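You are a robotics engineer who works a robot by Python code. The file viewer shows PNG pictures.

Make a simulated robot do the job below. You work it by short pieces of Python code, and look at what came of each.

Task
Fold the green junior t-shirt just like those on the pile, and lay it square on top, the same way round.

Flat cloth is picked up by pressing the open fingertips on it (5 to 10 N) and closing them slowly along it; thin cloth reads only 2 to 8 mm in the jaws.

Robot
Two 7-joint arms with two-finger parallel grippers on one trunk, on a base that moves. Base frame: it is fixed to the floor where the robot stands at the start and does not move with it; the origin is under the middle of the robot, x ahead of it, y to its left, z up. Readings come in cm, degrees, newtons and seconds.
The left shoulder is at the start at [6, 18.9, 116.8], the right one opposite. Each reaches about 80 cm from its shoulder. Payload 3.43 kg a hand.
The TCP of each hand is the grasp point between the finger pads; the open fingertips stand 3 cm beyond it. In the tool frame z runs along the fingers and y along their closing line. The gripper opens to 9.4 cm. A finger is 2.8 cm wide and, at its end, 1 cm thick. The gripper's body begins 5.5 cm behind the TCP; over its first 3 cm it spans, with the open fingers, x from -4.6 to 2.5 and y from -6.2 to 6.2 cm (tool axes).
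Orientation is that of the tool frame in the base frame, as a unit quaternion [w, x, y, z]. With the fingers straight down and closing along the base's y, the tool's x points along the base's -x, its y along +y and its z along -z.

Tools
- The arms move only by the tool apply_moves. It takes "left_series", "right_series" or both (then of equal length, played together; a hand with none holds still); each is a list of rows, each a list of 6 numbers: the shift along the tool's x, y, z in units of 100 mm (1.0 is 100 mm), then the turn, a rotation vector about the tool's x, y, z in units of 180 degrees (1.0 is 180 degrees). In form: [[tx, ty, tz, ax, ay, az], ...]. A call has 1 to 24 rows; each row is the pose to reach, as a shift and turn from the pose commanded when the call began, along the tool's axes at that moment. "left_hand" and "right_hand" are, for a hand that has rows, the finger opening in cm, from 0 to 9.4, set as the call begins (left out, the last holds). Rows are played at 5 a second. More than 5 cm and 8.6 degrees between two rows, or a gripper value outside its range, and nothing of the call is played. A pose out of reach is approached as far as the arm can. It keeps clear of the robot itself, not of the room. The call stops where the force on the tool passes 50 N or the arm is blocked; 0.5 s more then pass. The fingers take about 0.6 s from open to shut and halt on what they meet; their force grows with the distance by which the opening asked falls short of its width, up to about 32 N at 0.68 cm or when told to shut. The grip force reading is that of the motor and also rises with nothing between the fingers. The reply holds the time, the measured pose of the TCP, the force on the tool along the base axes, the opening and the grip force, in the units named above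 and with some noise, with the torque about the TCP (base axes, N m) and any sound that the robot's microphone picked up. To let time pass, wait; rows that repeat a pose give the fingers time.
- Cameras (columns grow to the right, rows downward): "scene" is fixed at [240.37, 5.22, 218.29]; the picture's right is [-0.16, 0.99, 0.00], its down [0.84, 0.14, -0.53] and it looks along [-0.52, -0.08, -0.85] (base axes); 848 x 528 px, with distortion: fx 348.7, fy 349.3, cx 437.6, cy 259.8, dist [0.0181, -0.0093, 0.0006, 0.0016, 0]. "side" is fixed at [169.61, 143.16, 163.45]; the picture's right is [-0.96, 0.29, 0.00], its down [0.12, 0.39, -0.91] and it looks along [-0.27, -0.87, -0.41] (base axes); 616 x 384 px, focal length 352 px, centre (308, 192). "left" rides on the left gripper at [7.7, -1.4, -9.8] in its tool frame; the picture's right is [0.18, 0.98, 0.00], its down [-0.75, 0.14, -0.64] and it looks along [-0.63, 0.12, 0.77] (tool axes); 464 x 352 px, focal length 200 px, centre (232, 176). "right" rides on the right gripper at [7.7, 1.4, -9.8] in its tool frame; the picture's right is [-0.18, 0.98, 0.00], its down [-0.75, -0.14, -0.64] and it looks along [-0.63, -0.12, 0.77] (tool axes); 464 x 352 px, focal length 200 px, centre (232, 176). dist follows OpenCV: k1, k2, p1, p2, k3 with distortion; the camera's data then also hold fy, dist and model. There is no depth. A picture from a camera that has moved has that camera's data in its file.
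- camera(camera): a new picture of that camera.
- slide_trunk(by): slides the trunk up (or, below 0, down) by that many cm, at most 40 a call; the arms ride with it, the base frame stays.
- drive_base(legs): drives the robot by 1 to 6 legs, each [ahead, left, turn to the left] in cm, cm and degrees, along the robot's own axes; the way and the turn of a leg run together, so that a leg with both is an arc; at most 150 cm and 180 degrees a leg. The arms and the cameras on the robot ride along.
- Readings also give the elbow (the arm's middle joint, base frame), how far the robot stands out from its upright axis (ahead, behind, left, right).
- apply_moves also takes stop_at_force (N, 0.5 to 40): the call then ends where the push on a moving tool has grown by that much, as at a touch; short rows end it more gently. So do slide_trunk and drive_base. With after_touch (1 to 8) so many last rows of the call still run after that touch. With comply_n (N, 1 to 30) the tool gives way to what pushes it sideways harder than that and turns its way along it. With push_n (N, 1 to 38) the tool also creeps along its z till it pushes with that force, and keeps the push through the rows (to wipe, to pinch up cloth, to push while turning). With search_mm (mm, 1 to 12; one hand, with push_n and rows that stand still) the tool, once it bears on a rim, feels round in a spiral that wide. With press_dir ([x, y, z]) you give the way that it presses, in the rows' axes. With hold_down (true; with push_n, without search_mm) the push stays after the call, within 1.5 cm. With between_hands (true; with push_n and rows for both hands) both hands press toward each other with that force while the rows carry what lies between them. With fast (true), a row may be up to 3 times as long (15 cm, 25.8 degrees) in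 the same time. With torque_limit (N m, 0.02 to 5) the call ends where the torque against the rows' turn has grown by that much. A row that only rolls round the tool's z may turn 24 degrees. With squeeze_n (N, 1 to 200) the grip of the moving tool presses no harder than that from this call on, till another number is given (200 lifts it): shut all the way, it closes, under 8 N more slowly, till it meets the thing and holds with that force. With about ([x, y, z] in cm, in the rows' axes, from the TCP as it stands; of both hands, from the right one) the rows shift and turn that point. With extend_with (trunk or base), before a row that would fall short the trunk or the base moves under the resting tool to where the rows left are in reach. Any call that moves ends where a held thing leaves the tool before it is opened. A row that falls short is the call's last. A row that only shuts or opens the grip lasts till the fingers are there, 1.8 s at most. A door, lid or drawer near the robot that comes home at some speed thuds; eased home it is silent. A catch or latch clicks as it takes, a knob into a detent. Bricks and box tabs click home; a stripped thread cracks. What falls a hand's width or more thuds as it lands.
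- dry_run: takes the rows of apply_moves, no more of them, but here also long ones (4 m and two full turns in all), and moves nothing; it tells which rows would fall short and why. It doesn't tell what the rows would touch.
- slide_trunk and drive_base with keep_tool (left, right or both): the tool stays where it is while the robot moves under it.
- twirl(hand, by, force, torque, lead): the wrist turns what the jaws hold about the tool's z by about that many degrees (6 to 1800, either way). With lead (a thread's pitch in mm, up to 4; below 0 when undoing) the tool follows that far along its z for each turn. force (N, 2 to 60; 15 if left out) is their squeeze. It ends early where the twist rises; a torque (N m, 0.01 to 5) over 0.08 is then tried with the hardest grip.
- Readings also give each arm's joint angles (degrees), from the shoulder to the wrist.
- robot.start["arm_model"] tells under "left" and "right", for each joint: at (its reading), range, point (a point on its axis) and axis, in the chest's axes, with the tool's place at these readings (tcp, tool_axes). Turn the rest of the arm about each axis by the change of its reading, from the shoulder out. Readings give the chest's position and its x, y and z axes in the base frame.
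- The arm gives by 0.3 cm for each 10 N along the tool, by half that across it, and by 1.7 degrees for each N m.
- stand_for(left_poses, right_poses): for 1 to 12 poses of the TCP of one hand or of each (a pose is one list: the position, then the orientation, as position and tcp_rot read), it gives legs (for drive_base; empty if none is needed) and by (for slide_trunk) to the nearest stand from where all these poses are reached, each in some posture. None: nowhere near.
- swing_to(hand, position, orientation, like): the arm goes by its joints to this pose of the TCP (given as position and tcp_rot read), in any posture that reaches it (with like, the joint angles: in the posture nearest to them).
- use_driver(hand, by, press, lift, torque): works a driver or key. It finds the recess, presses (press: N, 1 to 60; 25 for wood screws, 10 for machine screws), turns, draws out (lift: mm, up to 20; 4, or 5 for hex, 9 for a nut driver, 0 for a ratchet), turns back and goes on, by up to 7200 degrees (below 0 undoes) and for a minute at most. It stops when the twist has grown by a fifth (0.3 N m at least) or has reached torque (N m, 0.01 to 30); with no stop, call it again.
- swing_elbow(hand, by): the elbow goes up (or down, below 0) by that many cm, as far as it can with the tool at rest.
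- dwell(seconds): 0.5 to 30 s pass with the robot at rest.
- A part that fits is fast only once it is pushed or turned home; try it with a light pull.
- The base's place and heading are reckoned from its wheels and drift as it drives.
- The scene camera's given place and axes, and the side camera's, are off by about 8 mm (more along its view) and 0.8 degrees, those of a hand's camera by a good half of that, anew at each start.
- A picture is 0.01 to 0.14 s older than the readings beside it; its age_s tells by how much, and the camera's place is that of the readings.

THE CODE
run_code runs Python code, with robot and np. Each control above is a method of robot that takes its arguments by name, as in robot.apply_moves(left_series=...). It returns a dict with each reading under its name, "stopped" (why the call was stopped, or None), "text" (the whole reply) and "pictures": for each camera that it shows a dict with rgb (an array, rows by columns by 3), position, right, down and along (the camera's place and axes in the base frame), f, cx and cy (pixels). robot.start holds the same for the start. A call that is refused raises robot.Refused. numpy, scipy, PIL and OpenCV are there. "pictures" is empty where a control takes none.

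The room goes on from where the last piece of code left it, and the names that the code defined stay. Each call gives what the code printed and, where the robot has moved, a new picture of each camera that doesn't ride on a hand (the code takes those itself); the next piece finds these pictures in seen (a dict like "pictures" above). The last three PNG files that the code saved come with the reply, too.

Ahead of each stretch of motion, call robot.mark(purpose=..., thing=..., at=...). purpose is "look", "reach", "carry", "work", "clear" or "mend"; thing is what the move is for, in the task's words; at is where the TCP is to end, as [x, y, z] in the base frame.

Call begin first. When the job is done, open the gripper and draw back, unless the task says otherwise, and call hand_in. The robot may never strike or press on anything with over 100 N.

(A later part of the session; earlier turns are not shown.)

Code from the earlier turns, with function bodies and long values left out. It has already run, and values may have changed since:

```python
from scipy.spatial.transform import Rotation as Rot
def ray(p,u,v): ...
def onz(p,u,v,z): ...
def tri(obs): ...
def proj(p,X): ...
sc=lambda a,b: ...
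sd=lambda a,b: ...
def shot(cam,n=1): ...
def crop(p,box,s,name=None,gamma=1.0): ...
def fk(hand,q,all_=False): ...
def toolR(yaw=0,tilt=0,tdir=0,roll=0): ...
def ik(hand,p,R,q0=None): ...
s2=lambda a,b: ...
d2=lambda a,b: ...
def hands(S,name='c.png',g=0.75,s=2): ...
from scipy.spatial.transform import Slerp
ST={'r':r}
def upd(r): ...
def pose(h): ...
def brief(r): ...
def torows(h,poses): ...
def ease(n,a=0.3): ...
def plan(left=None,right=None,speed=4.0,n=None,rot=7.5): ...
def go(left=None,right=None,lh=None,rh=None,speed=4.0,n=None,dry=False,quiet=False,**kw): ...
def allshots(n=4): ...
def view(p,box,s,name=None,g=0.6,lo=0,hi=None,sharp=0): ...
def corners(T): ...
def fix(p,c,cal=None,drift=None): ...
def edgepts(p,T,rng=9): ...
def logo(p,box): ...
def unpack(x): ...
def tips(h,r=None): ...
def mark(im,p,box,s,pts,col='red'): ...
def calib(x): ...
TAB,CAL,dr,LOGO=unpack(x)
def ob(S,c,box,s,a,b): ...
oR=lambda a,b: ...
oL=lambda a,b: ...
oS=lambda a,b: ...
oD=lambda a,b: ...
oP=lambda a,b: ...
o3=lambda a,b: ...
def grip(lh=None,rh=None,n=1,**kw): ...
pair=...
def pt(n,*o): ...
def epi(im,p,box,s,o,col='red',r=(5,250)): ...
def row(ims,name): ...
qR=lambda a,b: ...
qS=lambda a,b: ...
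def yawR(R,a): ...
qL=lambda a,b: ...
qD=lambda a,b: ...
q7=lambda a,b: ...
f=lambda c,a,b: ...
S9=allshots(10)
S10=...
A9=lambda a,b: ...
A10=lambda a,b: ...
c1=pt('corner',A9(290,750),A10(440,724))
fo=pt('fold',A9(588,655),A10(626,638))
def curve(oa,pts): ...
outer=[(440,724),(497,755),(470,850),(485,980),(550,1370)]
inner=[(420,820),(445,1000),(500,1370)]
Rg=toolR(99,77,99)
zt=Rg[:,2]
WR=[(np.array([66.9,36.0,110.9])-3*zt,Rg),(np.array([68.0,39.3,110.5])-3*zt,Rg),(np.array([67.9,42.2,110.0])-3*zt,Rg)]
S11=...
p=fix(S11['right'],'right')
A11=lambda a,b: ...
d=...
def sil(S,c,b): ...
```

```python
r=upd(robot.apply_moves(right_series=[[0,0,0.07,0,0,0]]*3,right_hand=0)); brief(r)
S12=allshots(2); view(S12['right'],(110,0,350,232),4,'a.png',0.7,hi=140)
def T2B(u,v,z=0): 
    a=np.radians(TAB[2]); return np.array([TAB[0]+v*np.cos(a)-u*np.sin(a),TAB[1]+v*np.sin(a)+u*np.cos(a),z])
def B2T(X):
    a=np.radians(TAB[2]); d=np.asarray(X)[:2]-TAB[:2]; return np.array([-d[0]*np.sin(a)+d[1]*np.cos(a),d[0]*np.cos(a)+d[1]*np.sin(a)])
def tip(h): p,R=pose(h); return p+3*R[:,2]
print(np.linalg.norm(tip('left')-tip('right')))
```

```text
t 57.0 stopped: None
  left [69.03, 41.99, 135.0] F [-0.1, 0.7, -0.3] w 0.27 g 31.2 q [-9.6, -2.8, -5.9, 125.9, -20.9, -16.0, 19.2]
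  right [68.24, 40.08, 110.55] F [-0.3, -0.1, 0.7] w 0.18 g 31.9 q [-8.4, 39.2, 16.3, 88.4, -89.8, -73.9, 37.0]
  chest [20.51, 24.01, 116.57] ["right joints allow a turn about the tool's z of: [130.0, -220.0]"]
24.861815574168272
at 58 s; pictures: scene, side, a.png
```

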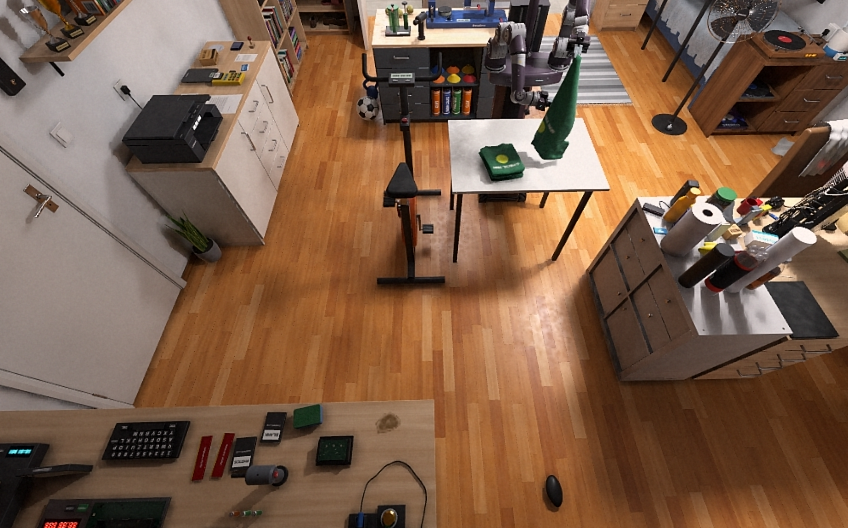

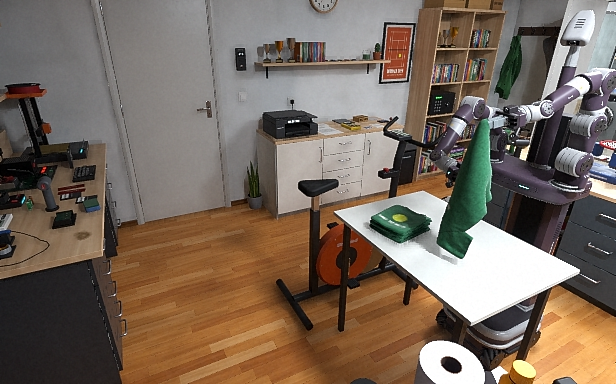

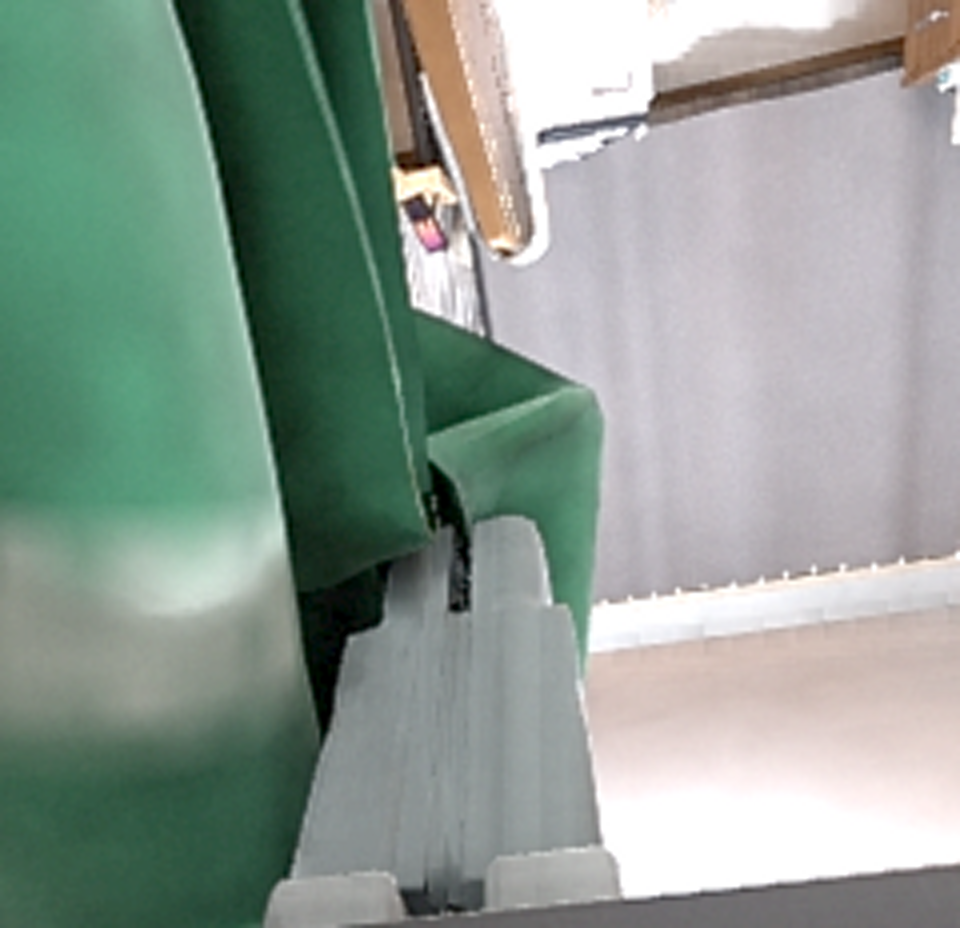

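```python
def chest(dz=0,dx=0,dy=0):
    r=ST['r']; A=np.array(r['chest axes']).T; return np.array(r['chest position'])+[0,0,dz]+A@np.array([dx,dy,0.]),A
def seqik(h,poses,dz=0,q=None,dx=0,dy=0,show=True):
    c,A=chest(dz,dx,dy); q=np.array(ST['r'][h+'_joint angles']) if q is None else q; out=[]
    for p,R in poses:
        q,e=ik(h,A.T@(np.array(p)-c),A.T@R,q); out.append((q,e))
        if show: print(h,np.round(p,1),'err %.1f'%e,q.round())
    return out
def at(X,R): return (np.array(X,float)-3*R[:,2],R)
for dz in (12,18):
    print('dz',dz)
    seqik('left',[at(T2B(49,37,124),toolR(-150,22,0)),at(T2B(45,38,118),toolR(-150,20,0)),at(T2B(62,38,102),toolR(-145,22,15)),at(T2B(82,37,81.5),toolR(-135,25,30))],dz,q=np.array([0,40,0,90,0,30,150.]))
    seqik('right',[at(T2B(47,11.5,124),toolR(30,32,85)),at(T2B(42,12.5,118),toolR(30,30,85)),at(T2B(59,12,102),toolR(35,30,90)),at(T2B(79,11,81.5),toolR(40,35,95))],dz)
```

```text
dz 12
left [ 74.4  36.7 126.8] err 6.7 [-11.  30. -12. 111.  38.  21. 172.]
left [ 76.2  32.9 120.8] err 6.7 [-17.  39. -12. 110.  43.  13. 172.]
left [ 73.1  49.3 104.8] err 0.0 [ -5.  56. -11. 106. 150.  -7.  59.]
left [68.6 68.5 84.2] err 0.0 [ 18.  68.  42.  44. 140.  -1.  56.]
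right [ 50.6  28.6 126.5] err 0.0 [ -20.   -5.    3.  137. -132.  -36.  143.]
right [ 52.5  24.  120.6] err 0.0 [  -9.   -2.   14.  137. -123.  -33.  119.]
right [ 49.1  40.6 104.6] err 0.0 [-41.   9.  60.  91. -76. -19.  95.]
right [44.8 59.9 84. ] err 0.0 [-59.  79.  30.  44. -71. -15. 104.]
dz 18
left [ 74.4  36.7 126.8] err 5.3 [-13.  37. -12. 114.  40.  13. 172.]
left [ 76.2  32.9 120.8] err 5.3 [-19.  46. -12. 109.  45.   8. 172.]
left [ 73.1  49.3 104.8] err 0.0 [ -5.  66. -12. 104.  96.  -4. 114.]
left [68.6 68.5 84.2] err 0.0 [ 18.  86.  29.  40.  88.  -1. 109.]
right [ 50.6  28.6 126.5] err 0.0 [ -20.    3.    5.  142. -110.  -28.  117.]
right [ 52.5  24.  120.6] err 0.0 [ -9.   6.  20. 136. -99. -28.  92.]
right [ 49.1  40.6 104.6] err 0.0 [-41.  31.  45.  98. -48. -25.  65.]
right [44.8 59.9 84. ] err 0.0 [-59. 102.   5.  47. -69. -16. 101.]
at 58 s; pictures: none, as the robot has not moved
```

```python
robot.mark(purpose='work',thing='green junior t-shirt (spread by the hem corners)',at=[50.6,28.6,126.5])
r=upd(robot.slide_trunk(by=14)); brief(r)
Hl=at(T2B(50,37,124),toolR(-135,18,-10)); Hr=at(T2B(48,11.7,124),toolR(40,34,88))
WL=[at([75,41,139],toolR(-60,50,-10)),Hl]; WR=[at([58,36,123],toolR(75,58,92)),Hr]
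o=plan(WL,WR); print([round(float(np.linalg.norm(a[0]+3*a[1][:,2]-b[0]-3*b[1][:,2])),1) for a,b in zip(o['left'],o['right'])])
d=go(WL,WR,dry=True)
```

```text
t 60.8 stopped: None
  left [69.03, 42.05, 148.92] F [0.0, 0.4, 0.0] w 0.27 g 31.3 q [-9.5, -2.8, -6.0, 126.1, -20.9, -16.2, 19.1]
  right [68.33, 40.06, 124.47] F [-0.1, -0.1, 0.7] w 0.18 g 31.9 q [-8.3, 39.0, 17.1, 87.9, -89.8, -74.0, 37.0]
  chest [20.56, 24.06, 130.58] []
[24.7, 24.5, 24.2, 23.9, 23.7, 23.6, 23.7, 23.7, 23.8, 23.9, 23.9, 24.0, 24.1, 24.2, 24.4, 24.6, 24.8, 25.0, 25.1, 25.2, 25.3, 25.4]
22 rows: left hand would fall short: row 17, 18, 19, 20, 21, 22 (row 17: joint 5 at its end (1 is at the shoulder); short by 1.1 cm and 6.0 degrees; another posture of the arm reaches the last pose; with extend_with the robot looks for a place from which the rows are in reach)
at 61 s; pictures: scene, side
```

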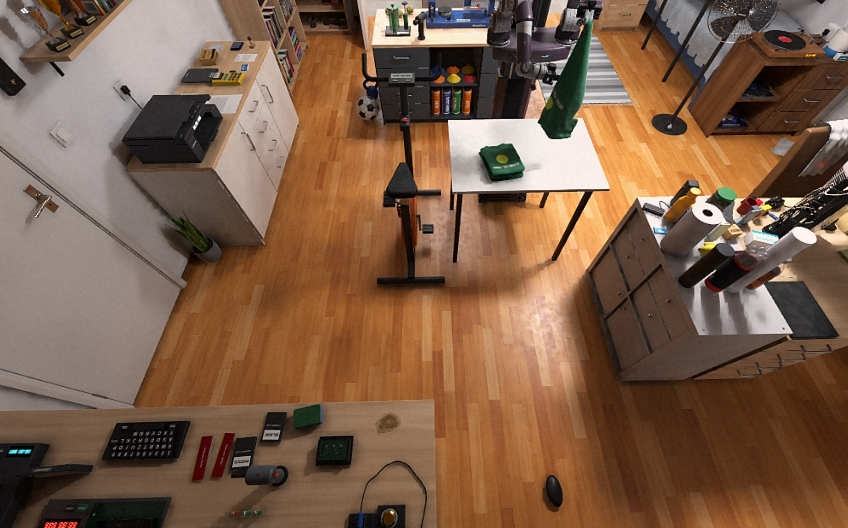

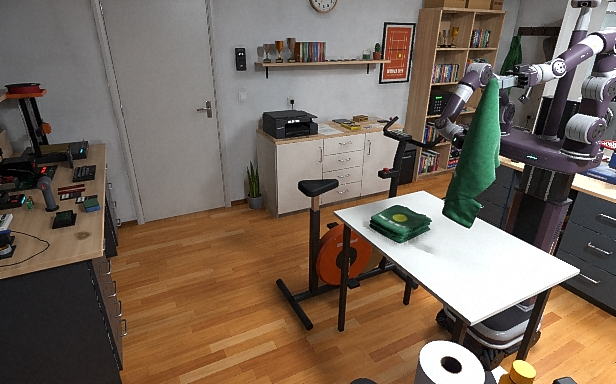

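```python
def jpath(h,goal,qguess,k=6,via=None):
    c,A=chest(); q0=np.array(ST['r'][h+'_joint angles'],float)
    q1,e=ik(h,A.T@(goal[0]-c),A.T@goal[1],qguess); print(h,'goal q',q1.round(),'err',round(e,2))
    p0,R0=pose(h); out=[]
    t0,T0_=fk(h,q0); off=p0-(c+A@t0)
    for s in np.linspace(0,1,k+1)[1:]:
        t,T=fk(h,q0+s*(q1-q0)); out.append((c+A@t+off*(1-s),A@T))
    out[-1]=goal; return out
Hl=at(T2B(50,37,124),toolR(-138,15,-10))
WL=jpath('left',Hl,[-15,40,-5,95,0,30,130])
def lerpR(Ra,Rb,s): return Slerp([0,1],Rot.from_matrix([Ra,Rb]))(s).as_matrix()
WR=[]; t0=tip('right'); R0=pose('right')[1]; t1=Hr[0]+3*Hr[1][:,2]; d0=(t0-tip('left')); d1=t1-(Hl[0]+3*Hl[1][:,2])
for i,(p,R) in enumerate(WL):
    s=(i+1)/len(WL); s2=min(1,s*1.15); d=d0*(1-s2)+d1*s2; d*=(24.3+1.1*s*s)/np.linalg.norm(d)
    WR.append(at(p+3*R[:,2]+d,lerpR(R0,Hr[1],s)))
print([w[0].round(1) for w in WL]); print([w[0].round(1) for w in WR])
d=go(WL,WR,dry=True)
```

```text
left goal q [ -9.  33. -12. 113.  49.  21. 172.] err 8.2
[array([ 70.8,  43.6, 144.8]), array([ 72. ,  44.3, 140.3]), array([ 72.6,  44.1, 135.8]), array([ 72.8,  43. , 131.5]), array([ 72.9,  41.2, 127.8]), array([ 74.6,  37.8, 126.9])]
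[array([ 64.8,  40.4, 122.2]), array([ 59.6,  39.4, 121.1]), array([ 54.6,  37.5, 122.3]), array([ 51.5,  35.2, 124.6]), array([ 50.3,  32.6, 126.6]), array([ 50.7,  29.6, 126.5])]
37 rows: left hand would fall short: row 11, 13, 14, 15, 16, 17, 18, 20, 21, 22, 23, 24 (row 11: the arm can't take that pose from this posture; short by 0.3 cm and 3.0 degrees; another posture of the arm reaches the last pose; with extend_with the robot looks for a place from which the rows are in reach)
at 61 s; pictures: scene, side
```

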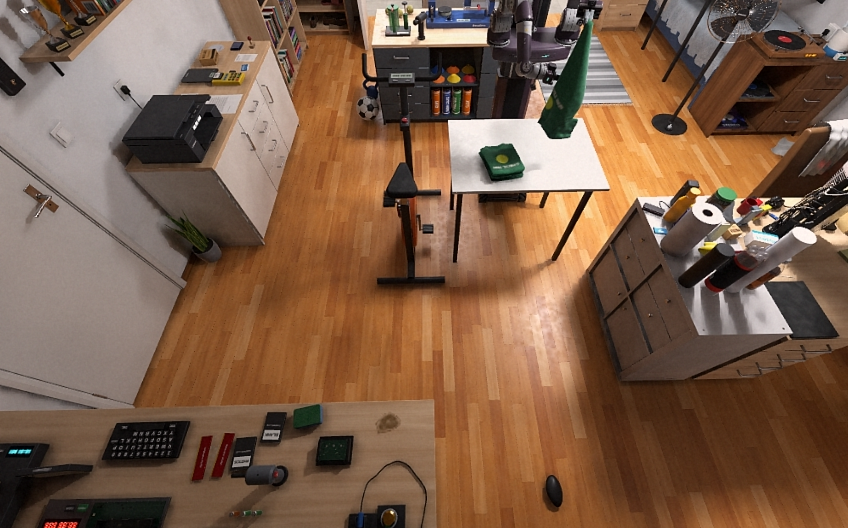

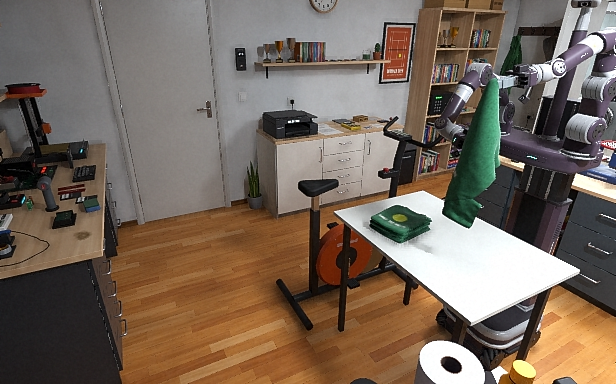

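```python
Hl=at(T2B(50,37,124),toolR(-148,15,-10))
WL=jpath('left',Hl,[-15,40,-5,95,0,30,-130])
WR=[]; d1=t1-(Hl[0]+3*Hl[1][:,2])
for i,(p,R) in enumerate(WL):
    s=(i+1)/len(WL); s2=min(1,s*1.15); d=d0*(1-s2)+d1*s2; d*=(24.3+1.1*s*s)/np.linalg.norm(d)
    WR.append(at(p+3*R[:,2]+d,lerpR(R0,Hr[1],s)))
print([w[0].round(1) for w in WL]); print([w[0].round(1) for w in WR])
d=go(WL,WR,dry=True)
if 'every row' in d['text']:
    go(WL,WR)
    S13=allshots(2); S13=allshots(4)
    pair(S13,'a.png',(480,30,620,175),(410,90,570,275),5.5); hands(S13,'b.png',0.65)
```

```text
left goal q [ -16.   39.  -10.   87.    1.   49. -143.] err 0.0
[array([ 71.8,  42.6, 145.5]), array([ 73.7,  42.7, 141.7]), array([ 75. ,  42.1, 137.8]), array([ 75.5,  41.1, 133.9]), array([ 75.3,  39.6, 130.3]), array([ 74.6,  37.8, 126.9])]
[array([ 65.7,  39.4, 122.8]), array([ 61.3,  37.8, 122.3]), array([ 56.8,  35.6, 124.1]), array([ 53.9,  33.4, 126.8]), array([ 52.3,  31.4, 128.8]), array([ 50.7,  29.6, 126.5])]
25 rows: every row is in reach
t 67.3 stopped: None
  left [74.38, 37.72, 126.85] F [-6.1, -2.3, -0.2] w 0.27 g 31.4 q [-16.2, 37.4, -7.6, 85.5, 1.1, 50.2, -142.3]
  right [50.83, 29.56, 126.55] F [5.6, 2.1, 0.4] w 0.18 g 32.2 q [-19.4, -1.1, 3.4, 138.0, -122.5, -34.4, 122.1]
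  chest [20.53, 24.0, 130.59] ["left joints allow a turn about the tool's z of: [30.0, -310.0]", "right joints allow a turn about the tool's z of: [50.0, -300.0]"]
at 69 s; pictures: scene, side, a.png, b.png
```

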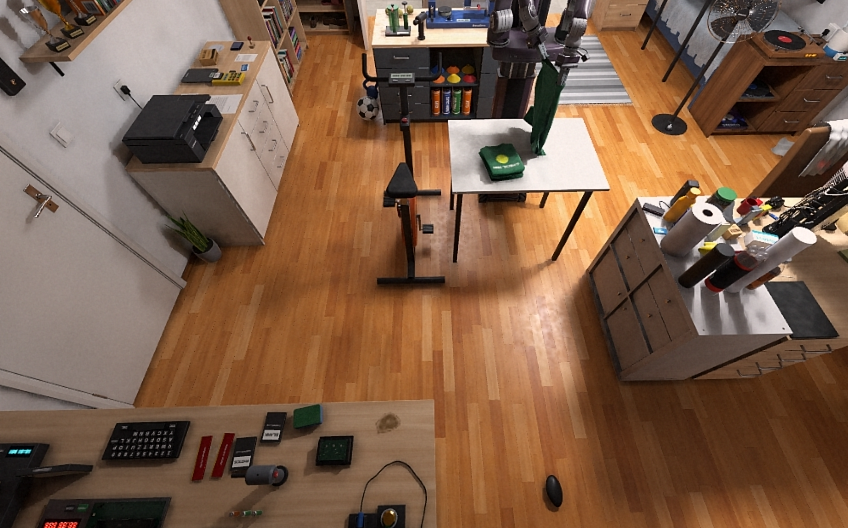

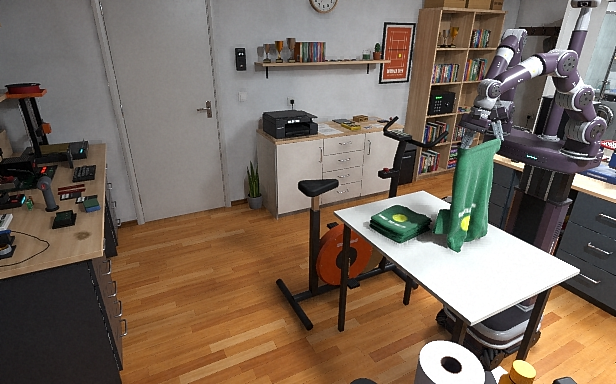

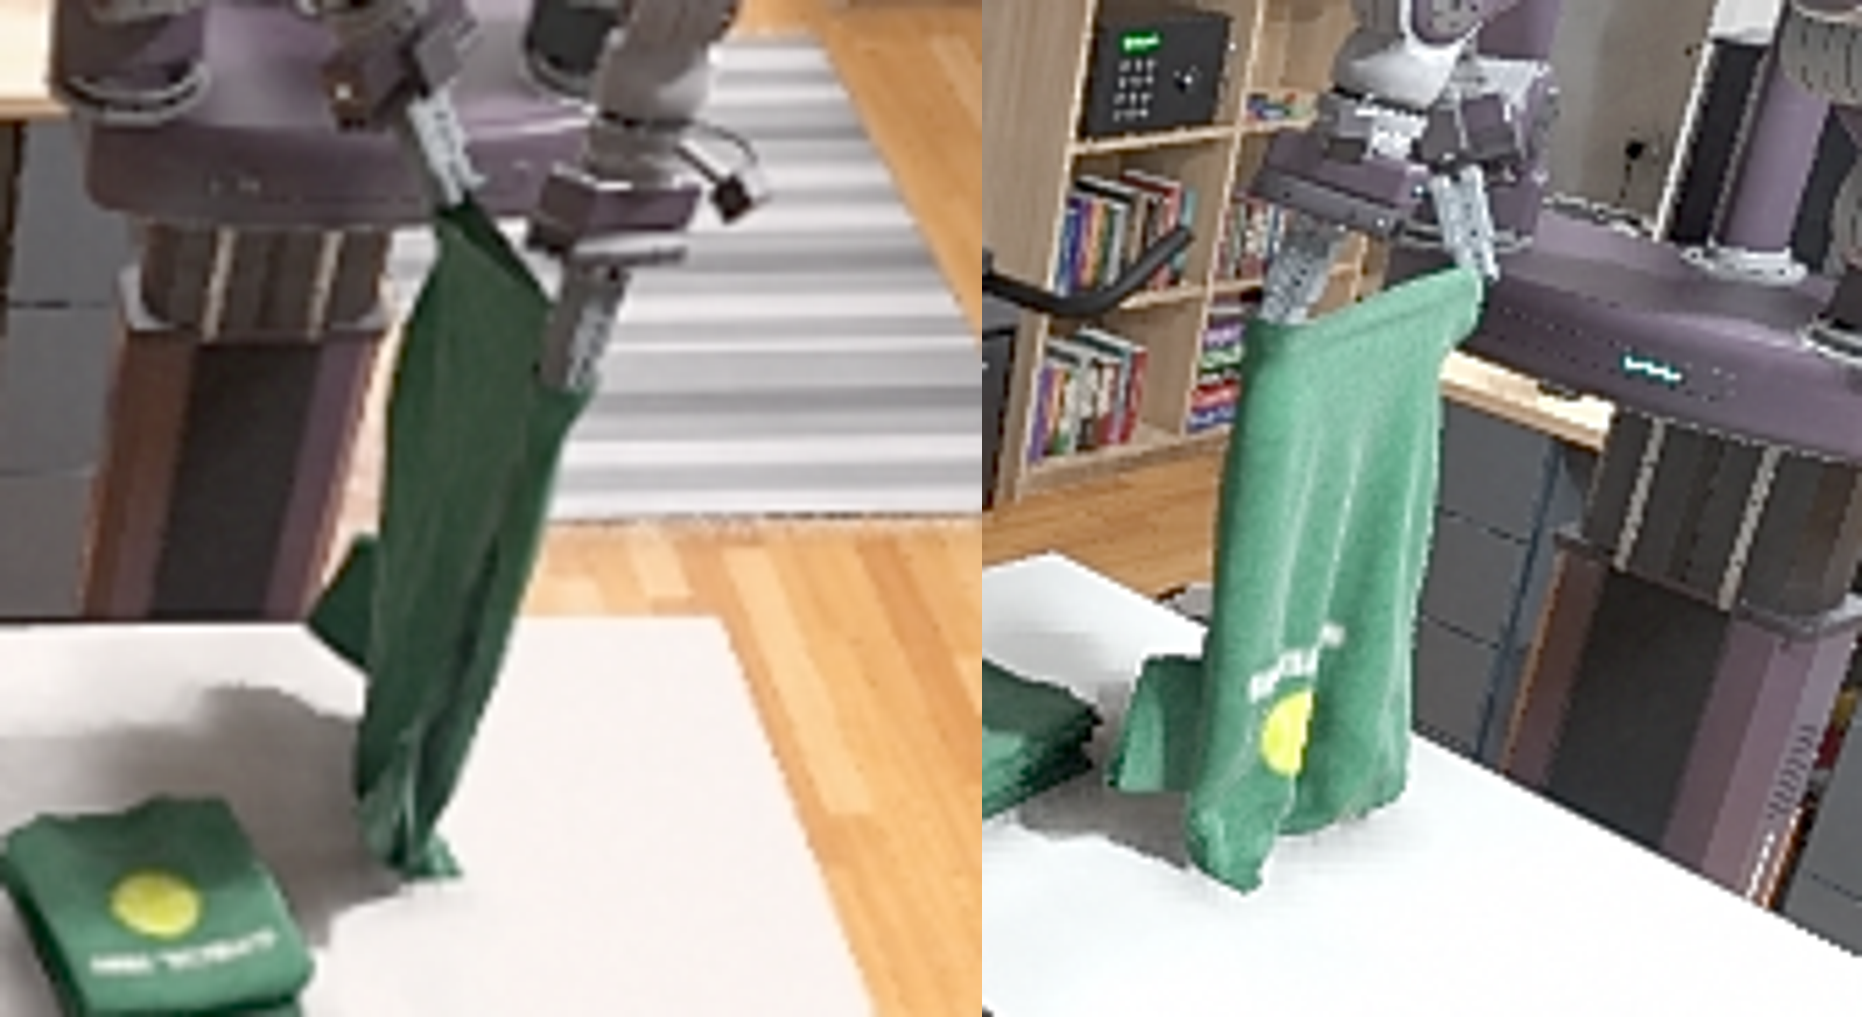

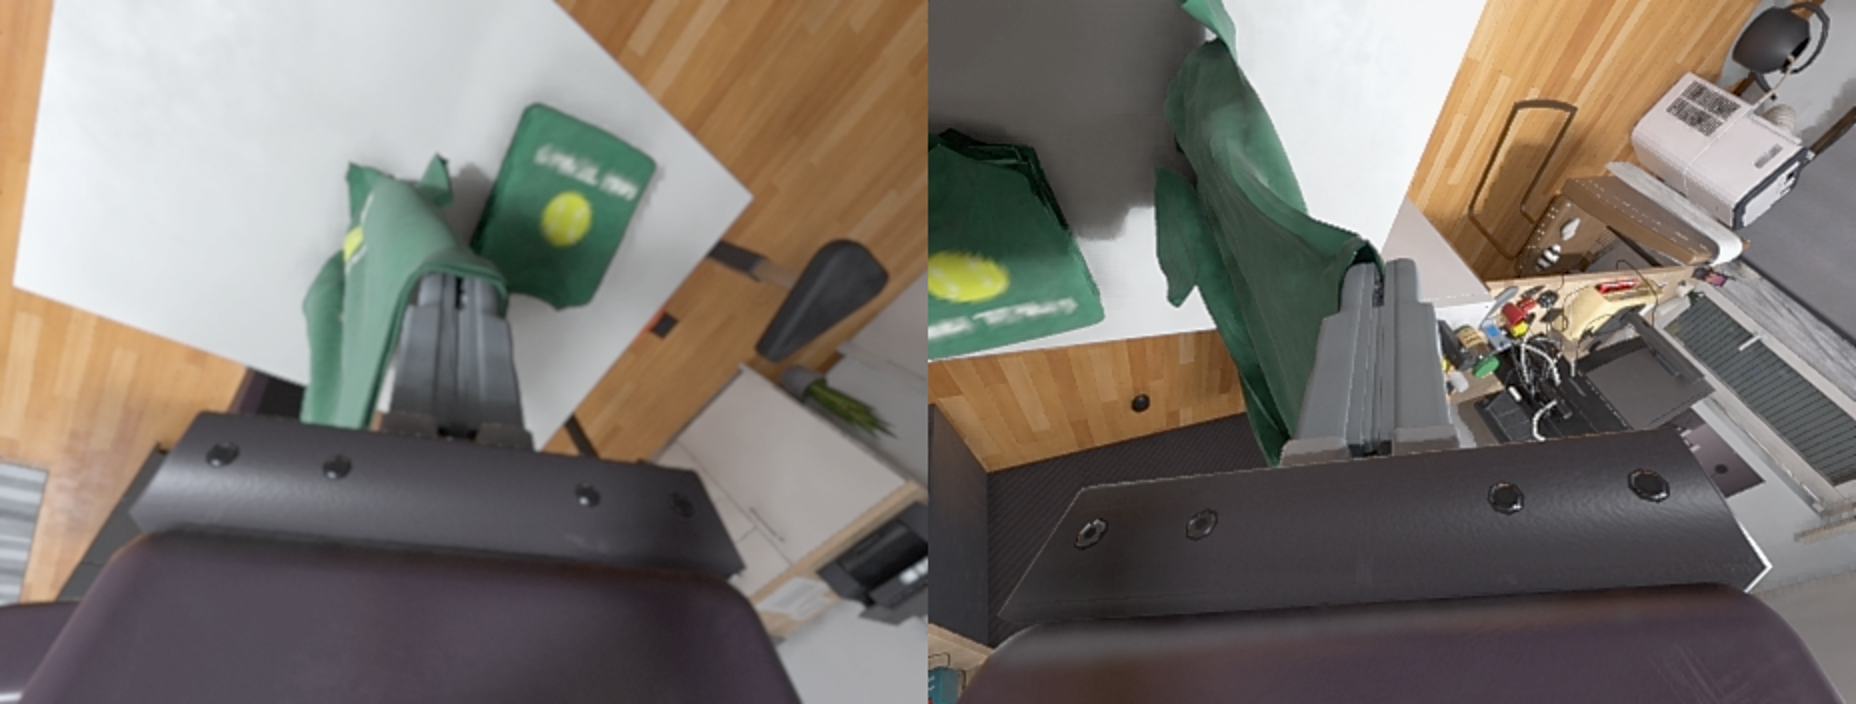

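```python
S13=allshots(6)
view(S13['left'],(140,60,280,225),7,'a.png',0.9,hi=170,sharp=1.2)
row([view(S13['side'],(440,115,510,255),9,None,0.9,hi=190),view(S13['right'],(105,0,255,235),5.3,None,0.7,hi=130)],'b.png')
```

```text
b.png [630, 795]
at 69 s; pictures: a.png, b.png
```

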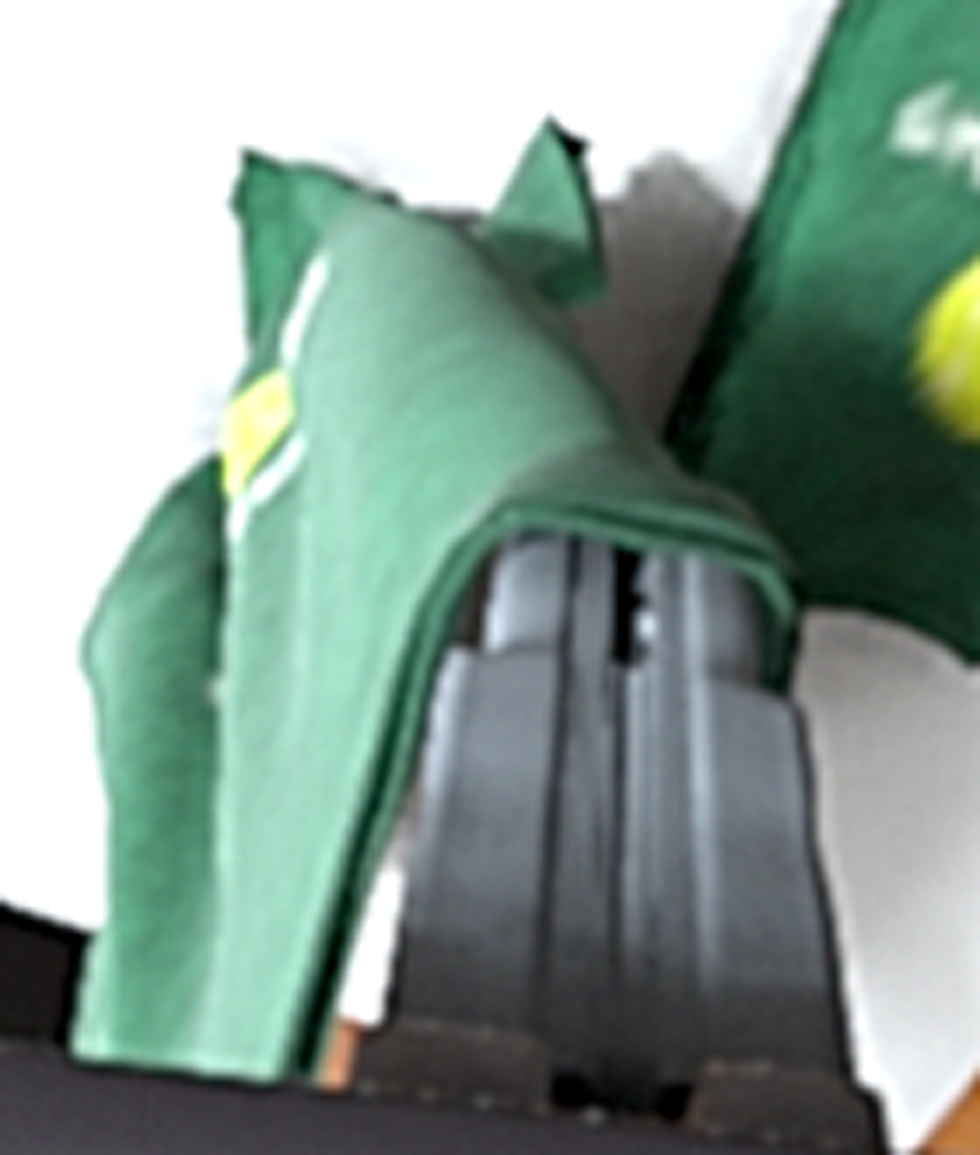

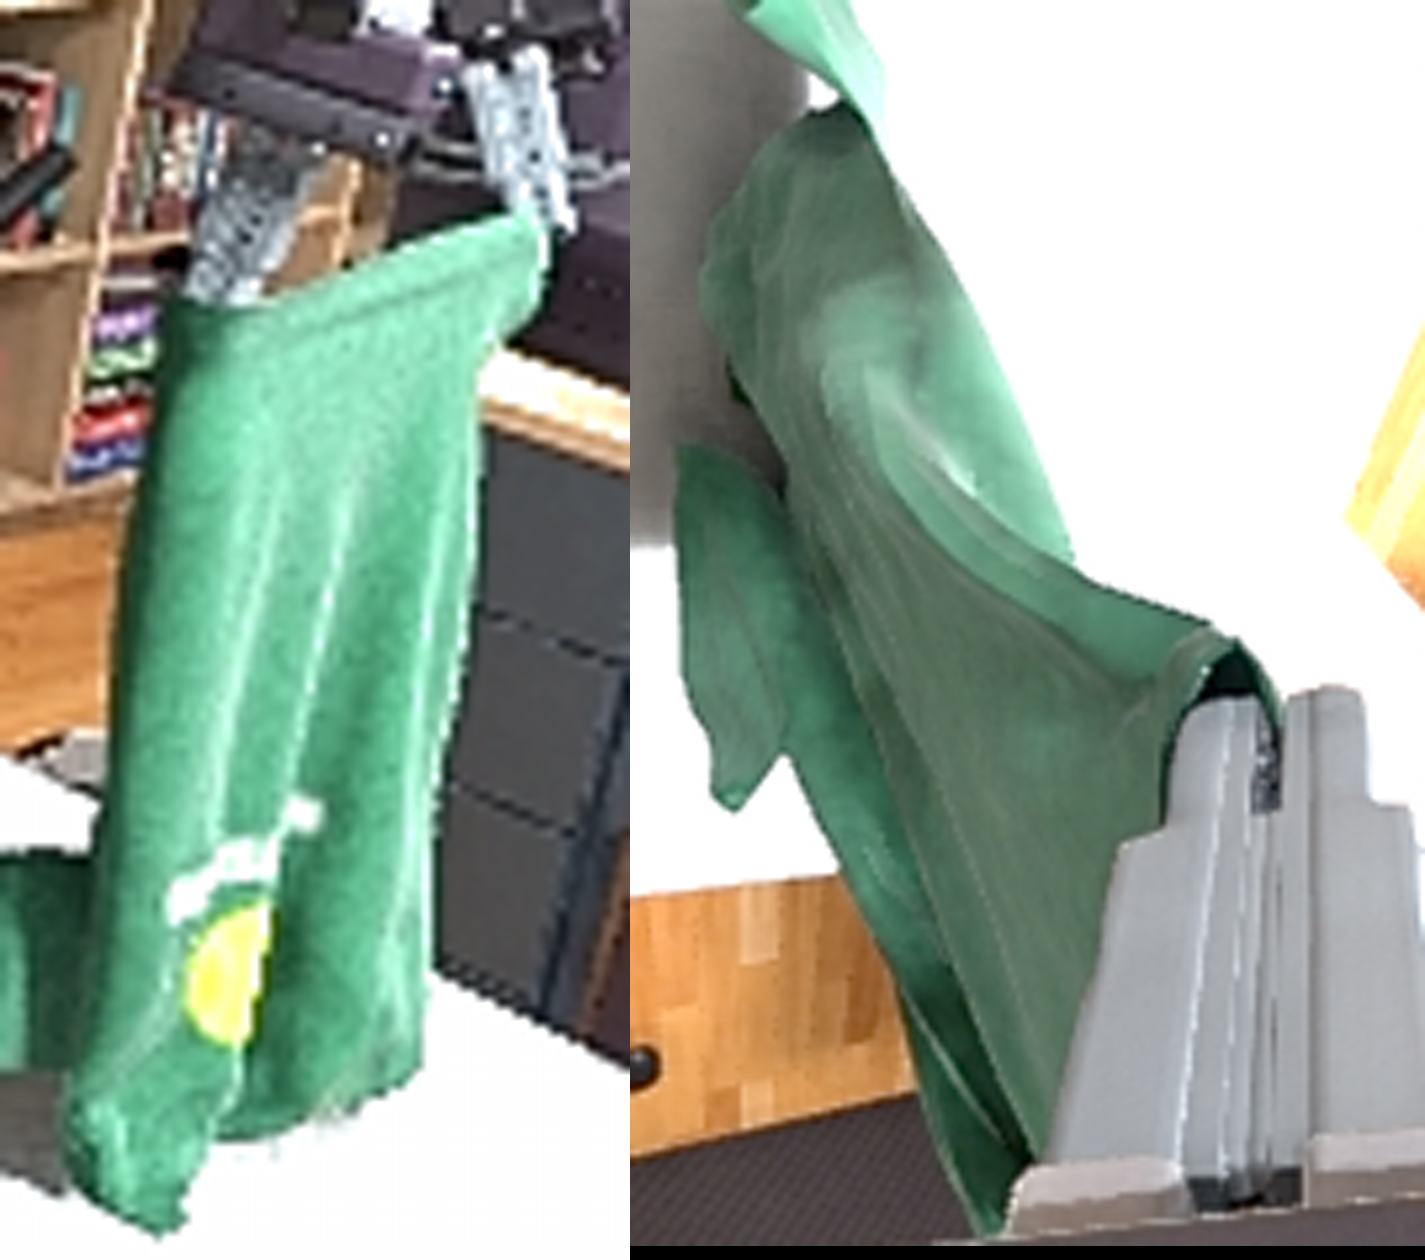

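```python
n=15; s=ease(n,0.2); ang=300*s; print(np.diff(np.r_[0,ang]).max())
Lrows=[[0,0,0,0,0,float(-a/180)] for a in ang]
dirv=tip('right')-tip('left'); dirv/=np.linalg.norm(dirv); p0,R0=pose('right')
Rrows=torows('right',[(p0+dirv*3.5*max(0,(k-0.3)/0.7),R0) for k in s])
d=robot.dry_run(left_series=Lrows,right_series=Rrows); print(d['text'])
if 'every row' in d['text']:
    robot.mark(purpose='mend',thing='hem of the green junior t-shirt (unwind it from the left fingers)',at=list(pose('left')[0]))
    r=upd(robot.apply_moves(left_series=Lrows,right_series=Rrows)); brief(r)
    S14=allshots(2); S14=allshots(4)
    pair(S14,'a.png',(480,30,620,175),(410,90,570,275),5.5); hands(S14,'b.png',0.65)
    print(np.linalg.norm(tip('left')-tip('right')))
```

```text
22.933597959661682
every row is in reach
t 72.5 stopped: None
  left [74.57, 37.74, 126.96] F [-0.3, -0.1, 0.0] w 0.27 g 32.1 q [-16.3, 34.8, -2.0, 82.1, 0.9, 50.4, 157.8]
  right [47.41, 28.64, 126.48] F [0.2, 0.1, 0.2] w 0.18 g 32.0 q [-21.7, -6.8, 3.8, 144.1, -120.9, -33.1, 122.3]
  chest [20.5, 24.01, 130.59] ["left joints allow a turn about the tool's z of: [330.0, -10.0]", "right joints allow a turn about the tool's z of: [50.0, -300.0]"]
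28.80362497820382
at 74 s; pictures: scene, side, a.png, b.png
```

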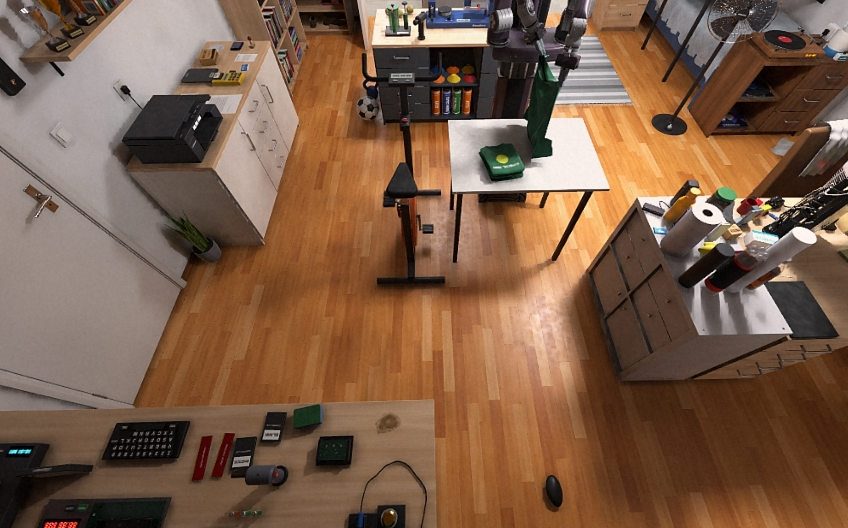

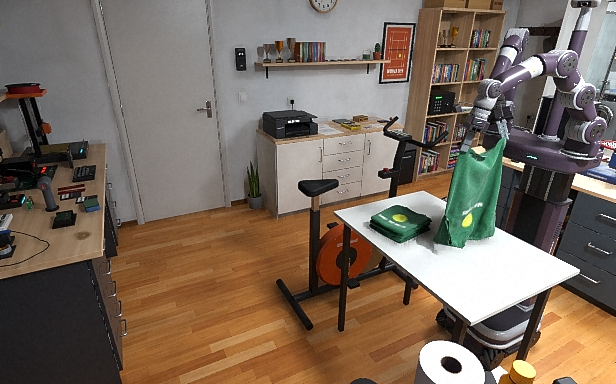

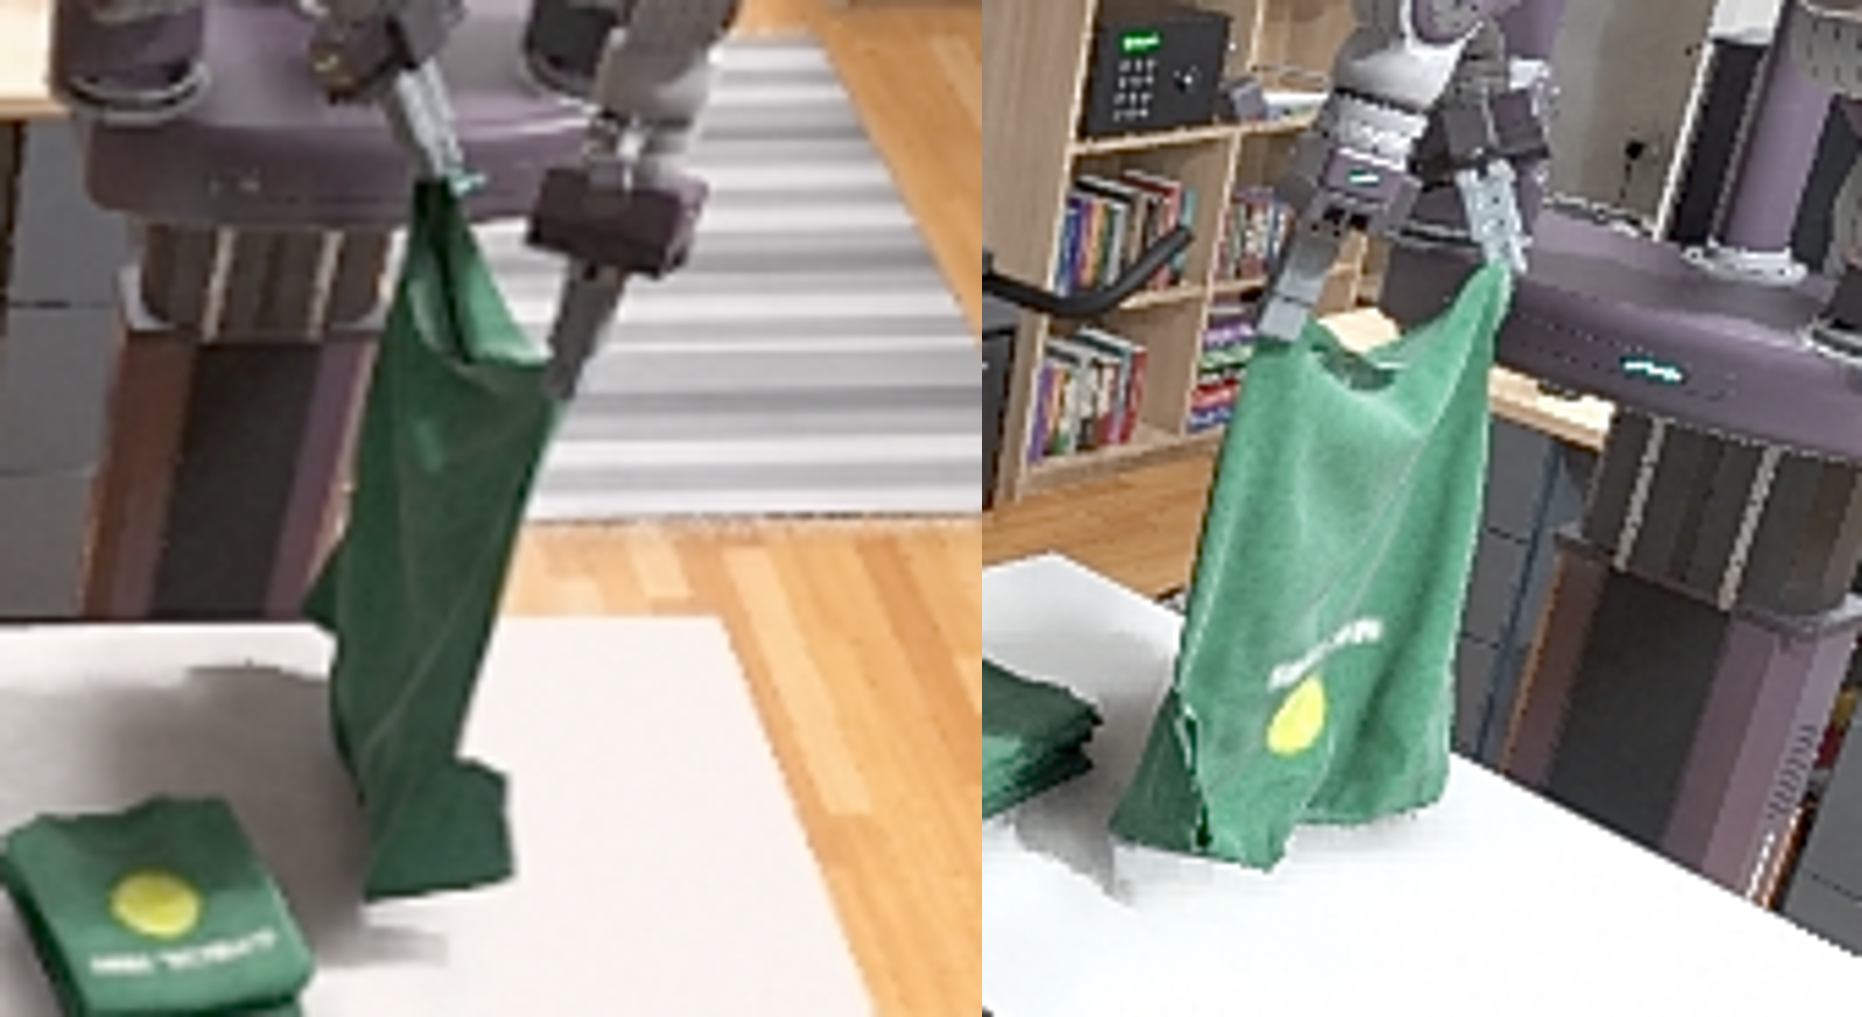

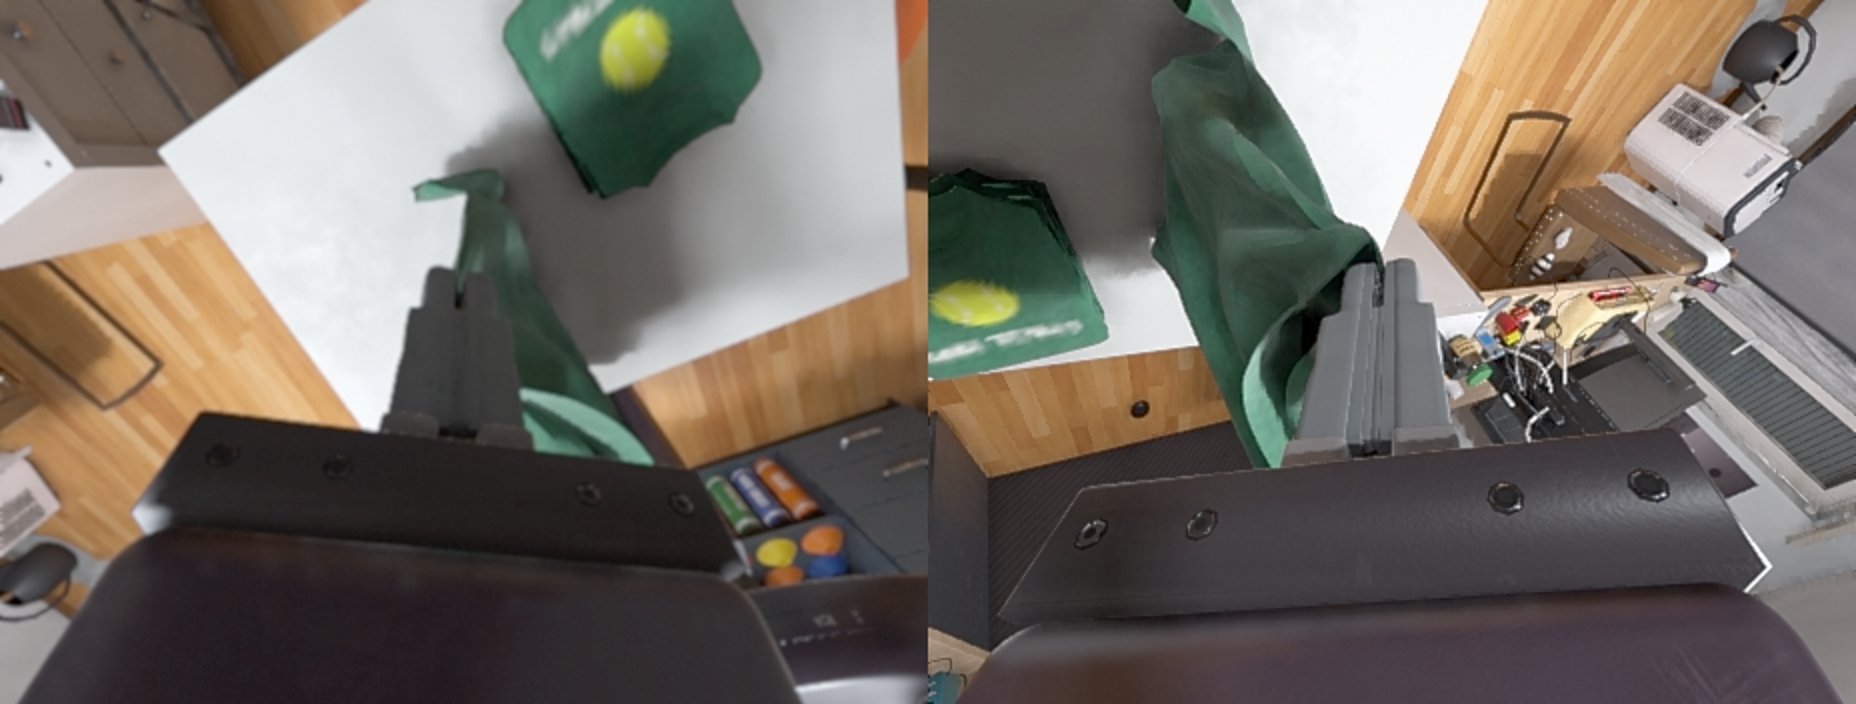

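```python
print(B2T(tip('left')),B2T(tip('right')))
WL=[at(T2B(49,41.5,129.5),toolR(160,30,-8))]; WR=[at(T2B(47,9.0,129.5),toolR(36,32,84))]
d=go(WL,WR,dry=True)
if 'every row' in d['text']:
    robot.mark(purpose='work',thing='green junior t-shirt (spread by the hem corners)',at=list(WL[0][0].round(1)))
    go(WL,WR,n=6)
    S15=allshots(2); S15=allshots(4)
    pair(S15,'a.png',(480,30,620,175),(410,90,570,275),5.5); hands(S15,'b.png',0.65)
    print(np.linalg.norm(tip('left')-tip('right')))
```

```text
[49.97462913 36.9733051 ] [47.68161756  8.26116662]
3 rows: every row is in reach
t 75.9 stopped: None
  left [78.52, 37.72, 132.14] F [-1.1, -0.3, -0.6] w 0.27 g 31.6 q [-15.6, 31.4, -2.6, 82.0, 2.1, 39.2, 164.3]
  right [48.13, 28.2, 132.08] F [0.6, 0.2, 0.0] w 0.18 g 31.9 q [-22.6, -10.3, -4.7, 140.5, -140.6, -40.2, 149.1]
  chest [20.5, 24.0, 130.58] ["left joints allow a turn about the tool's z of: [330.0, 0.0]", "right joints allow a turn about the tool's z of: [20.0, -320.0]"]
32.625826299437996
at 78 s; pictures: scene, side, a.png, b.png
```

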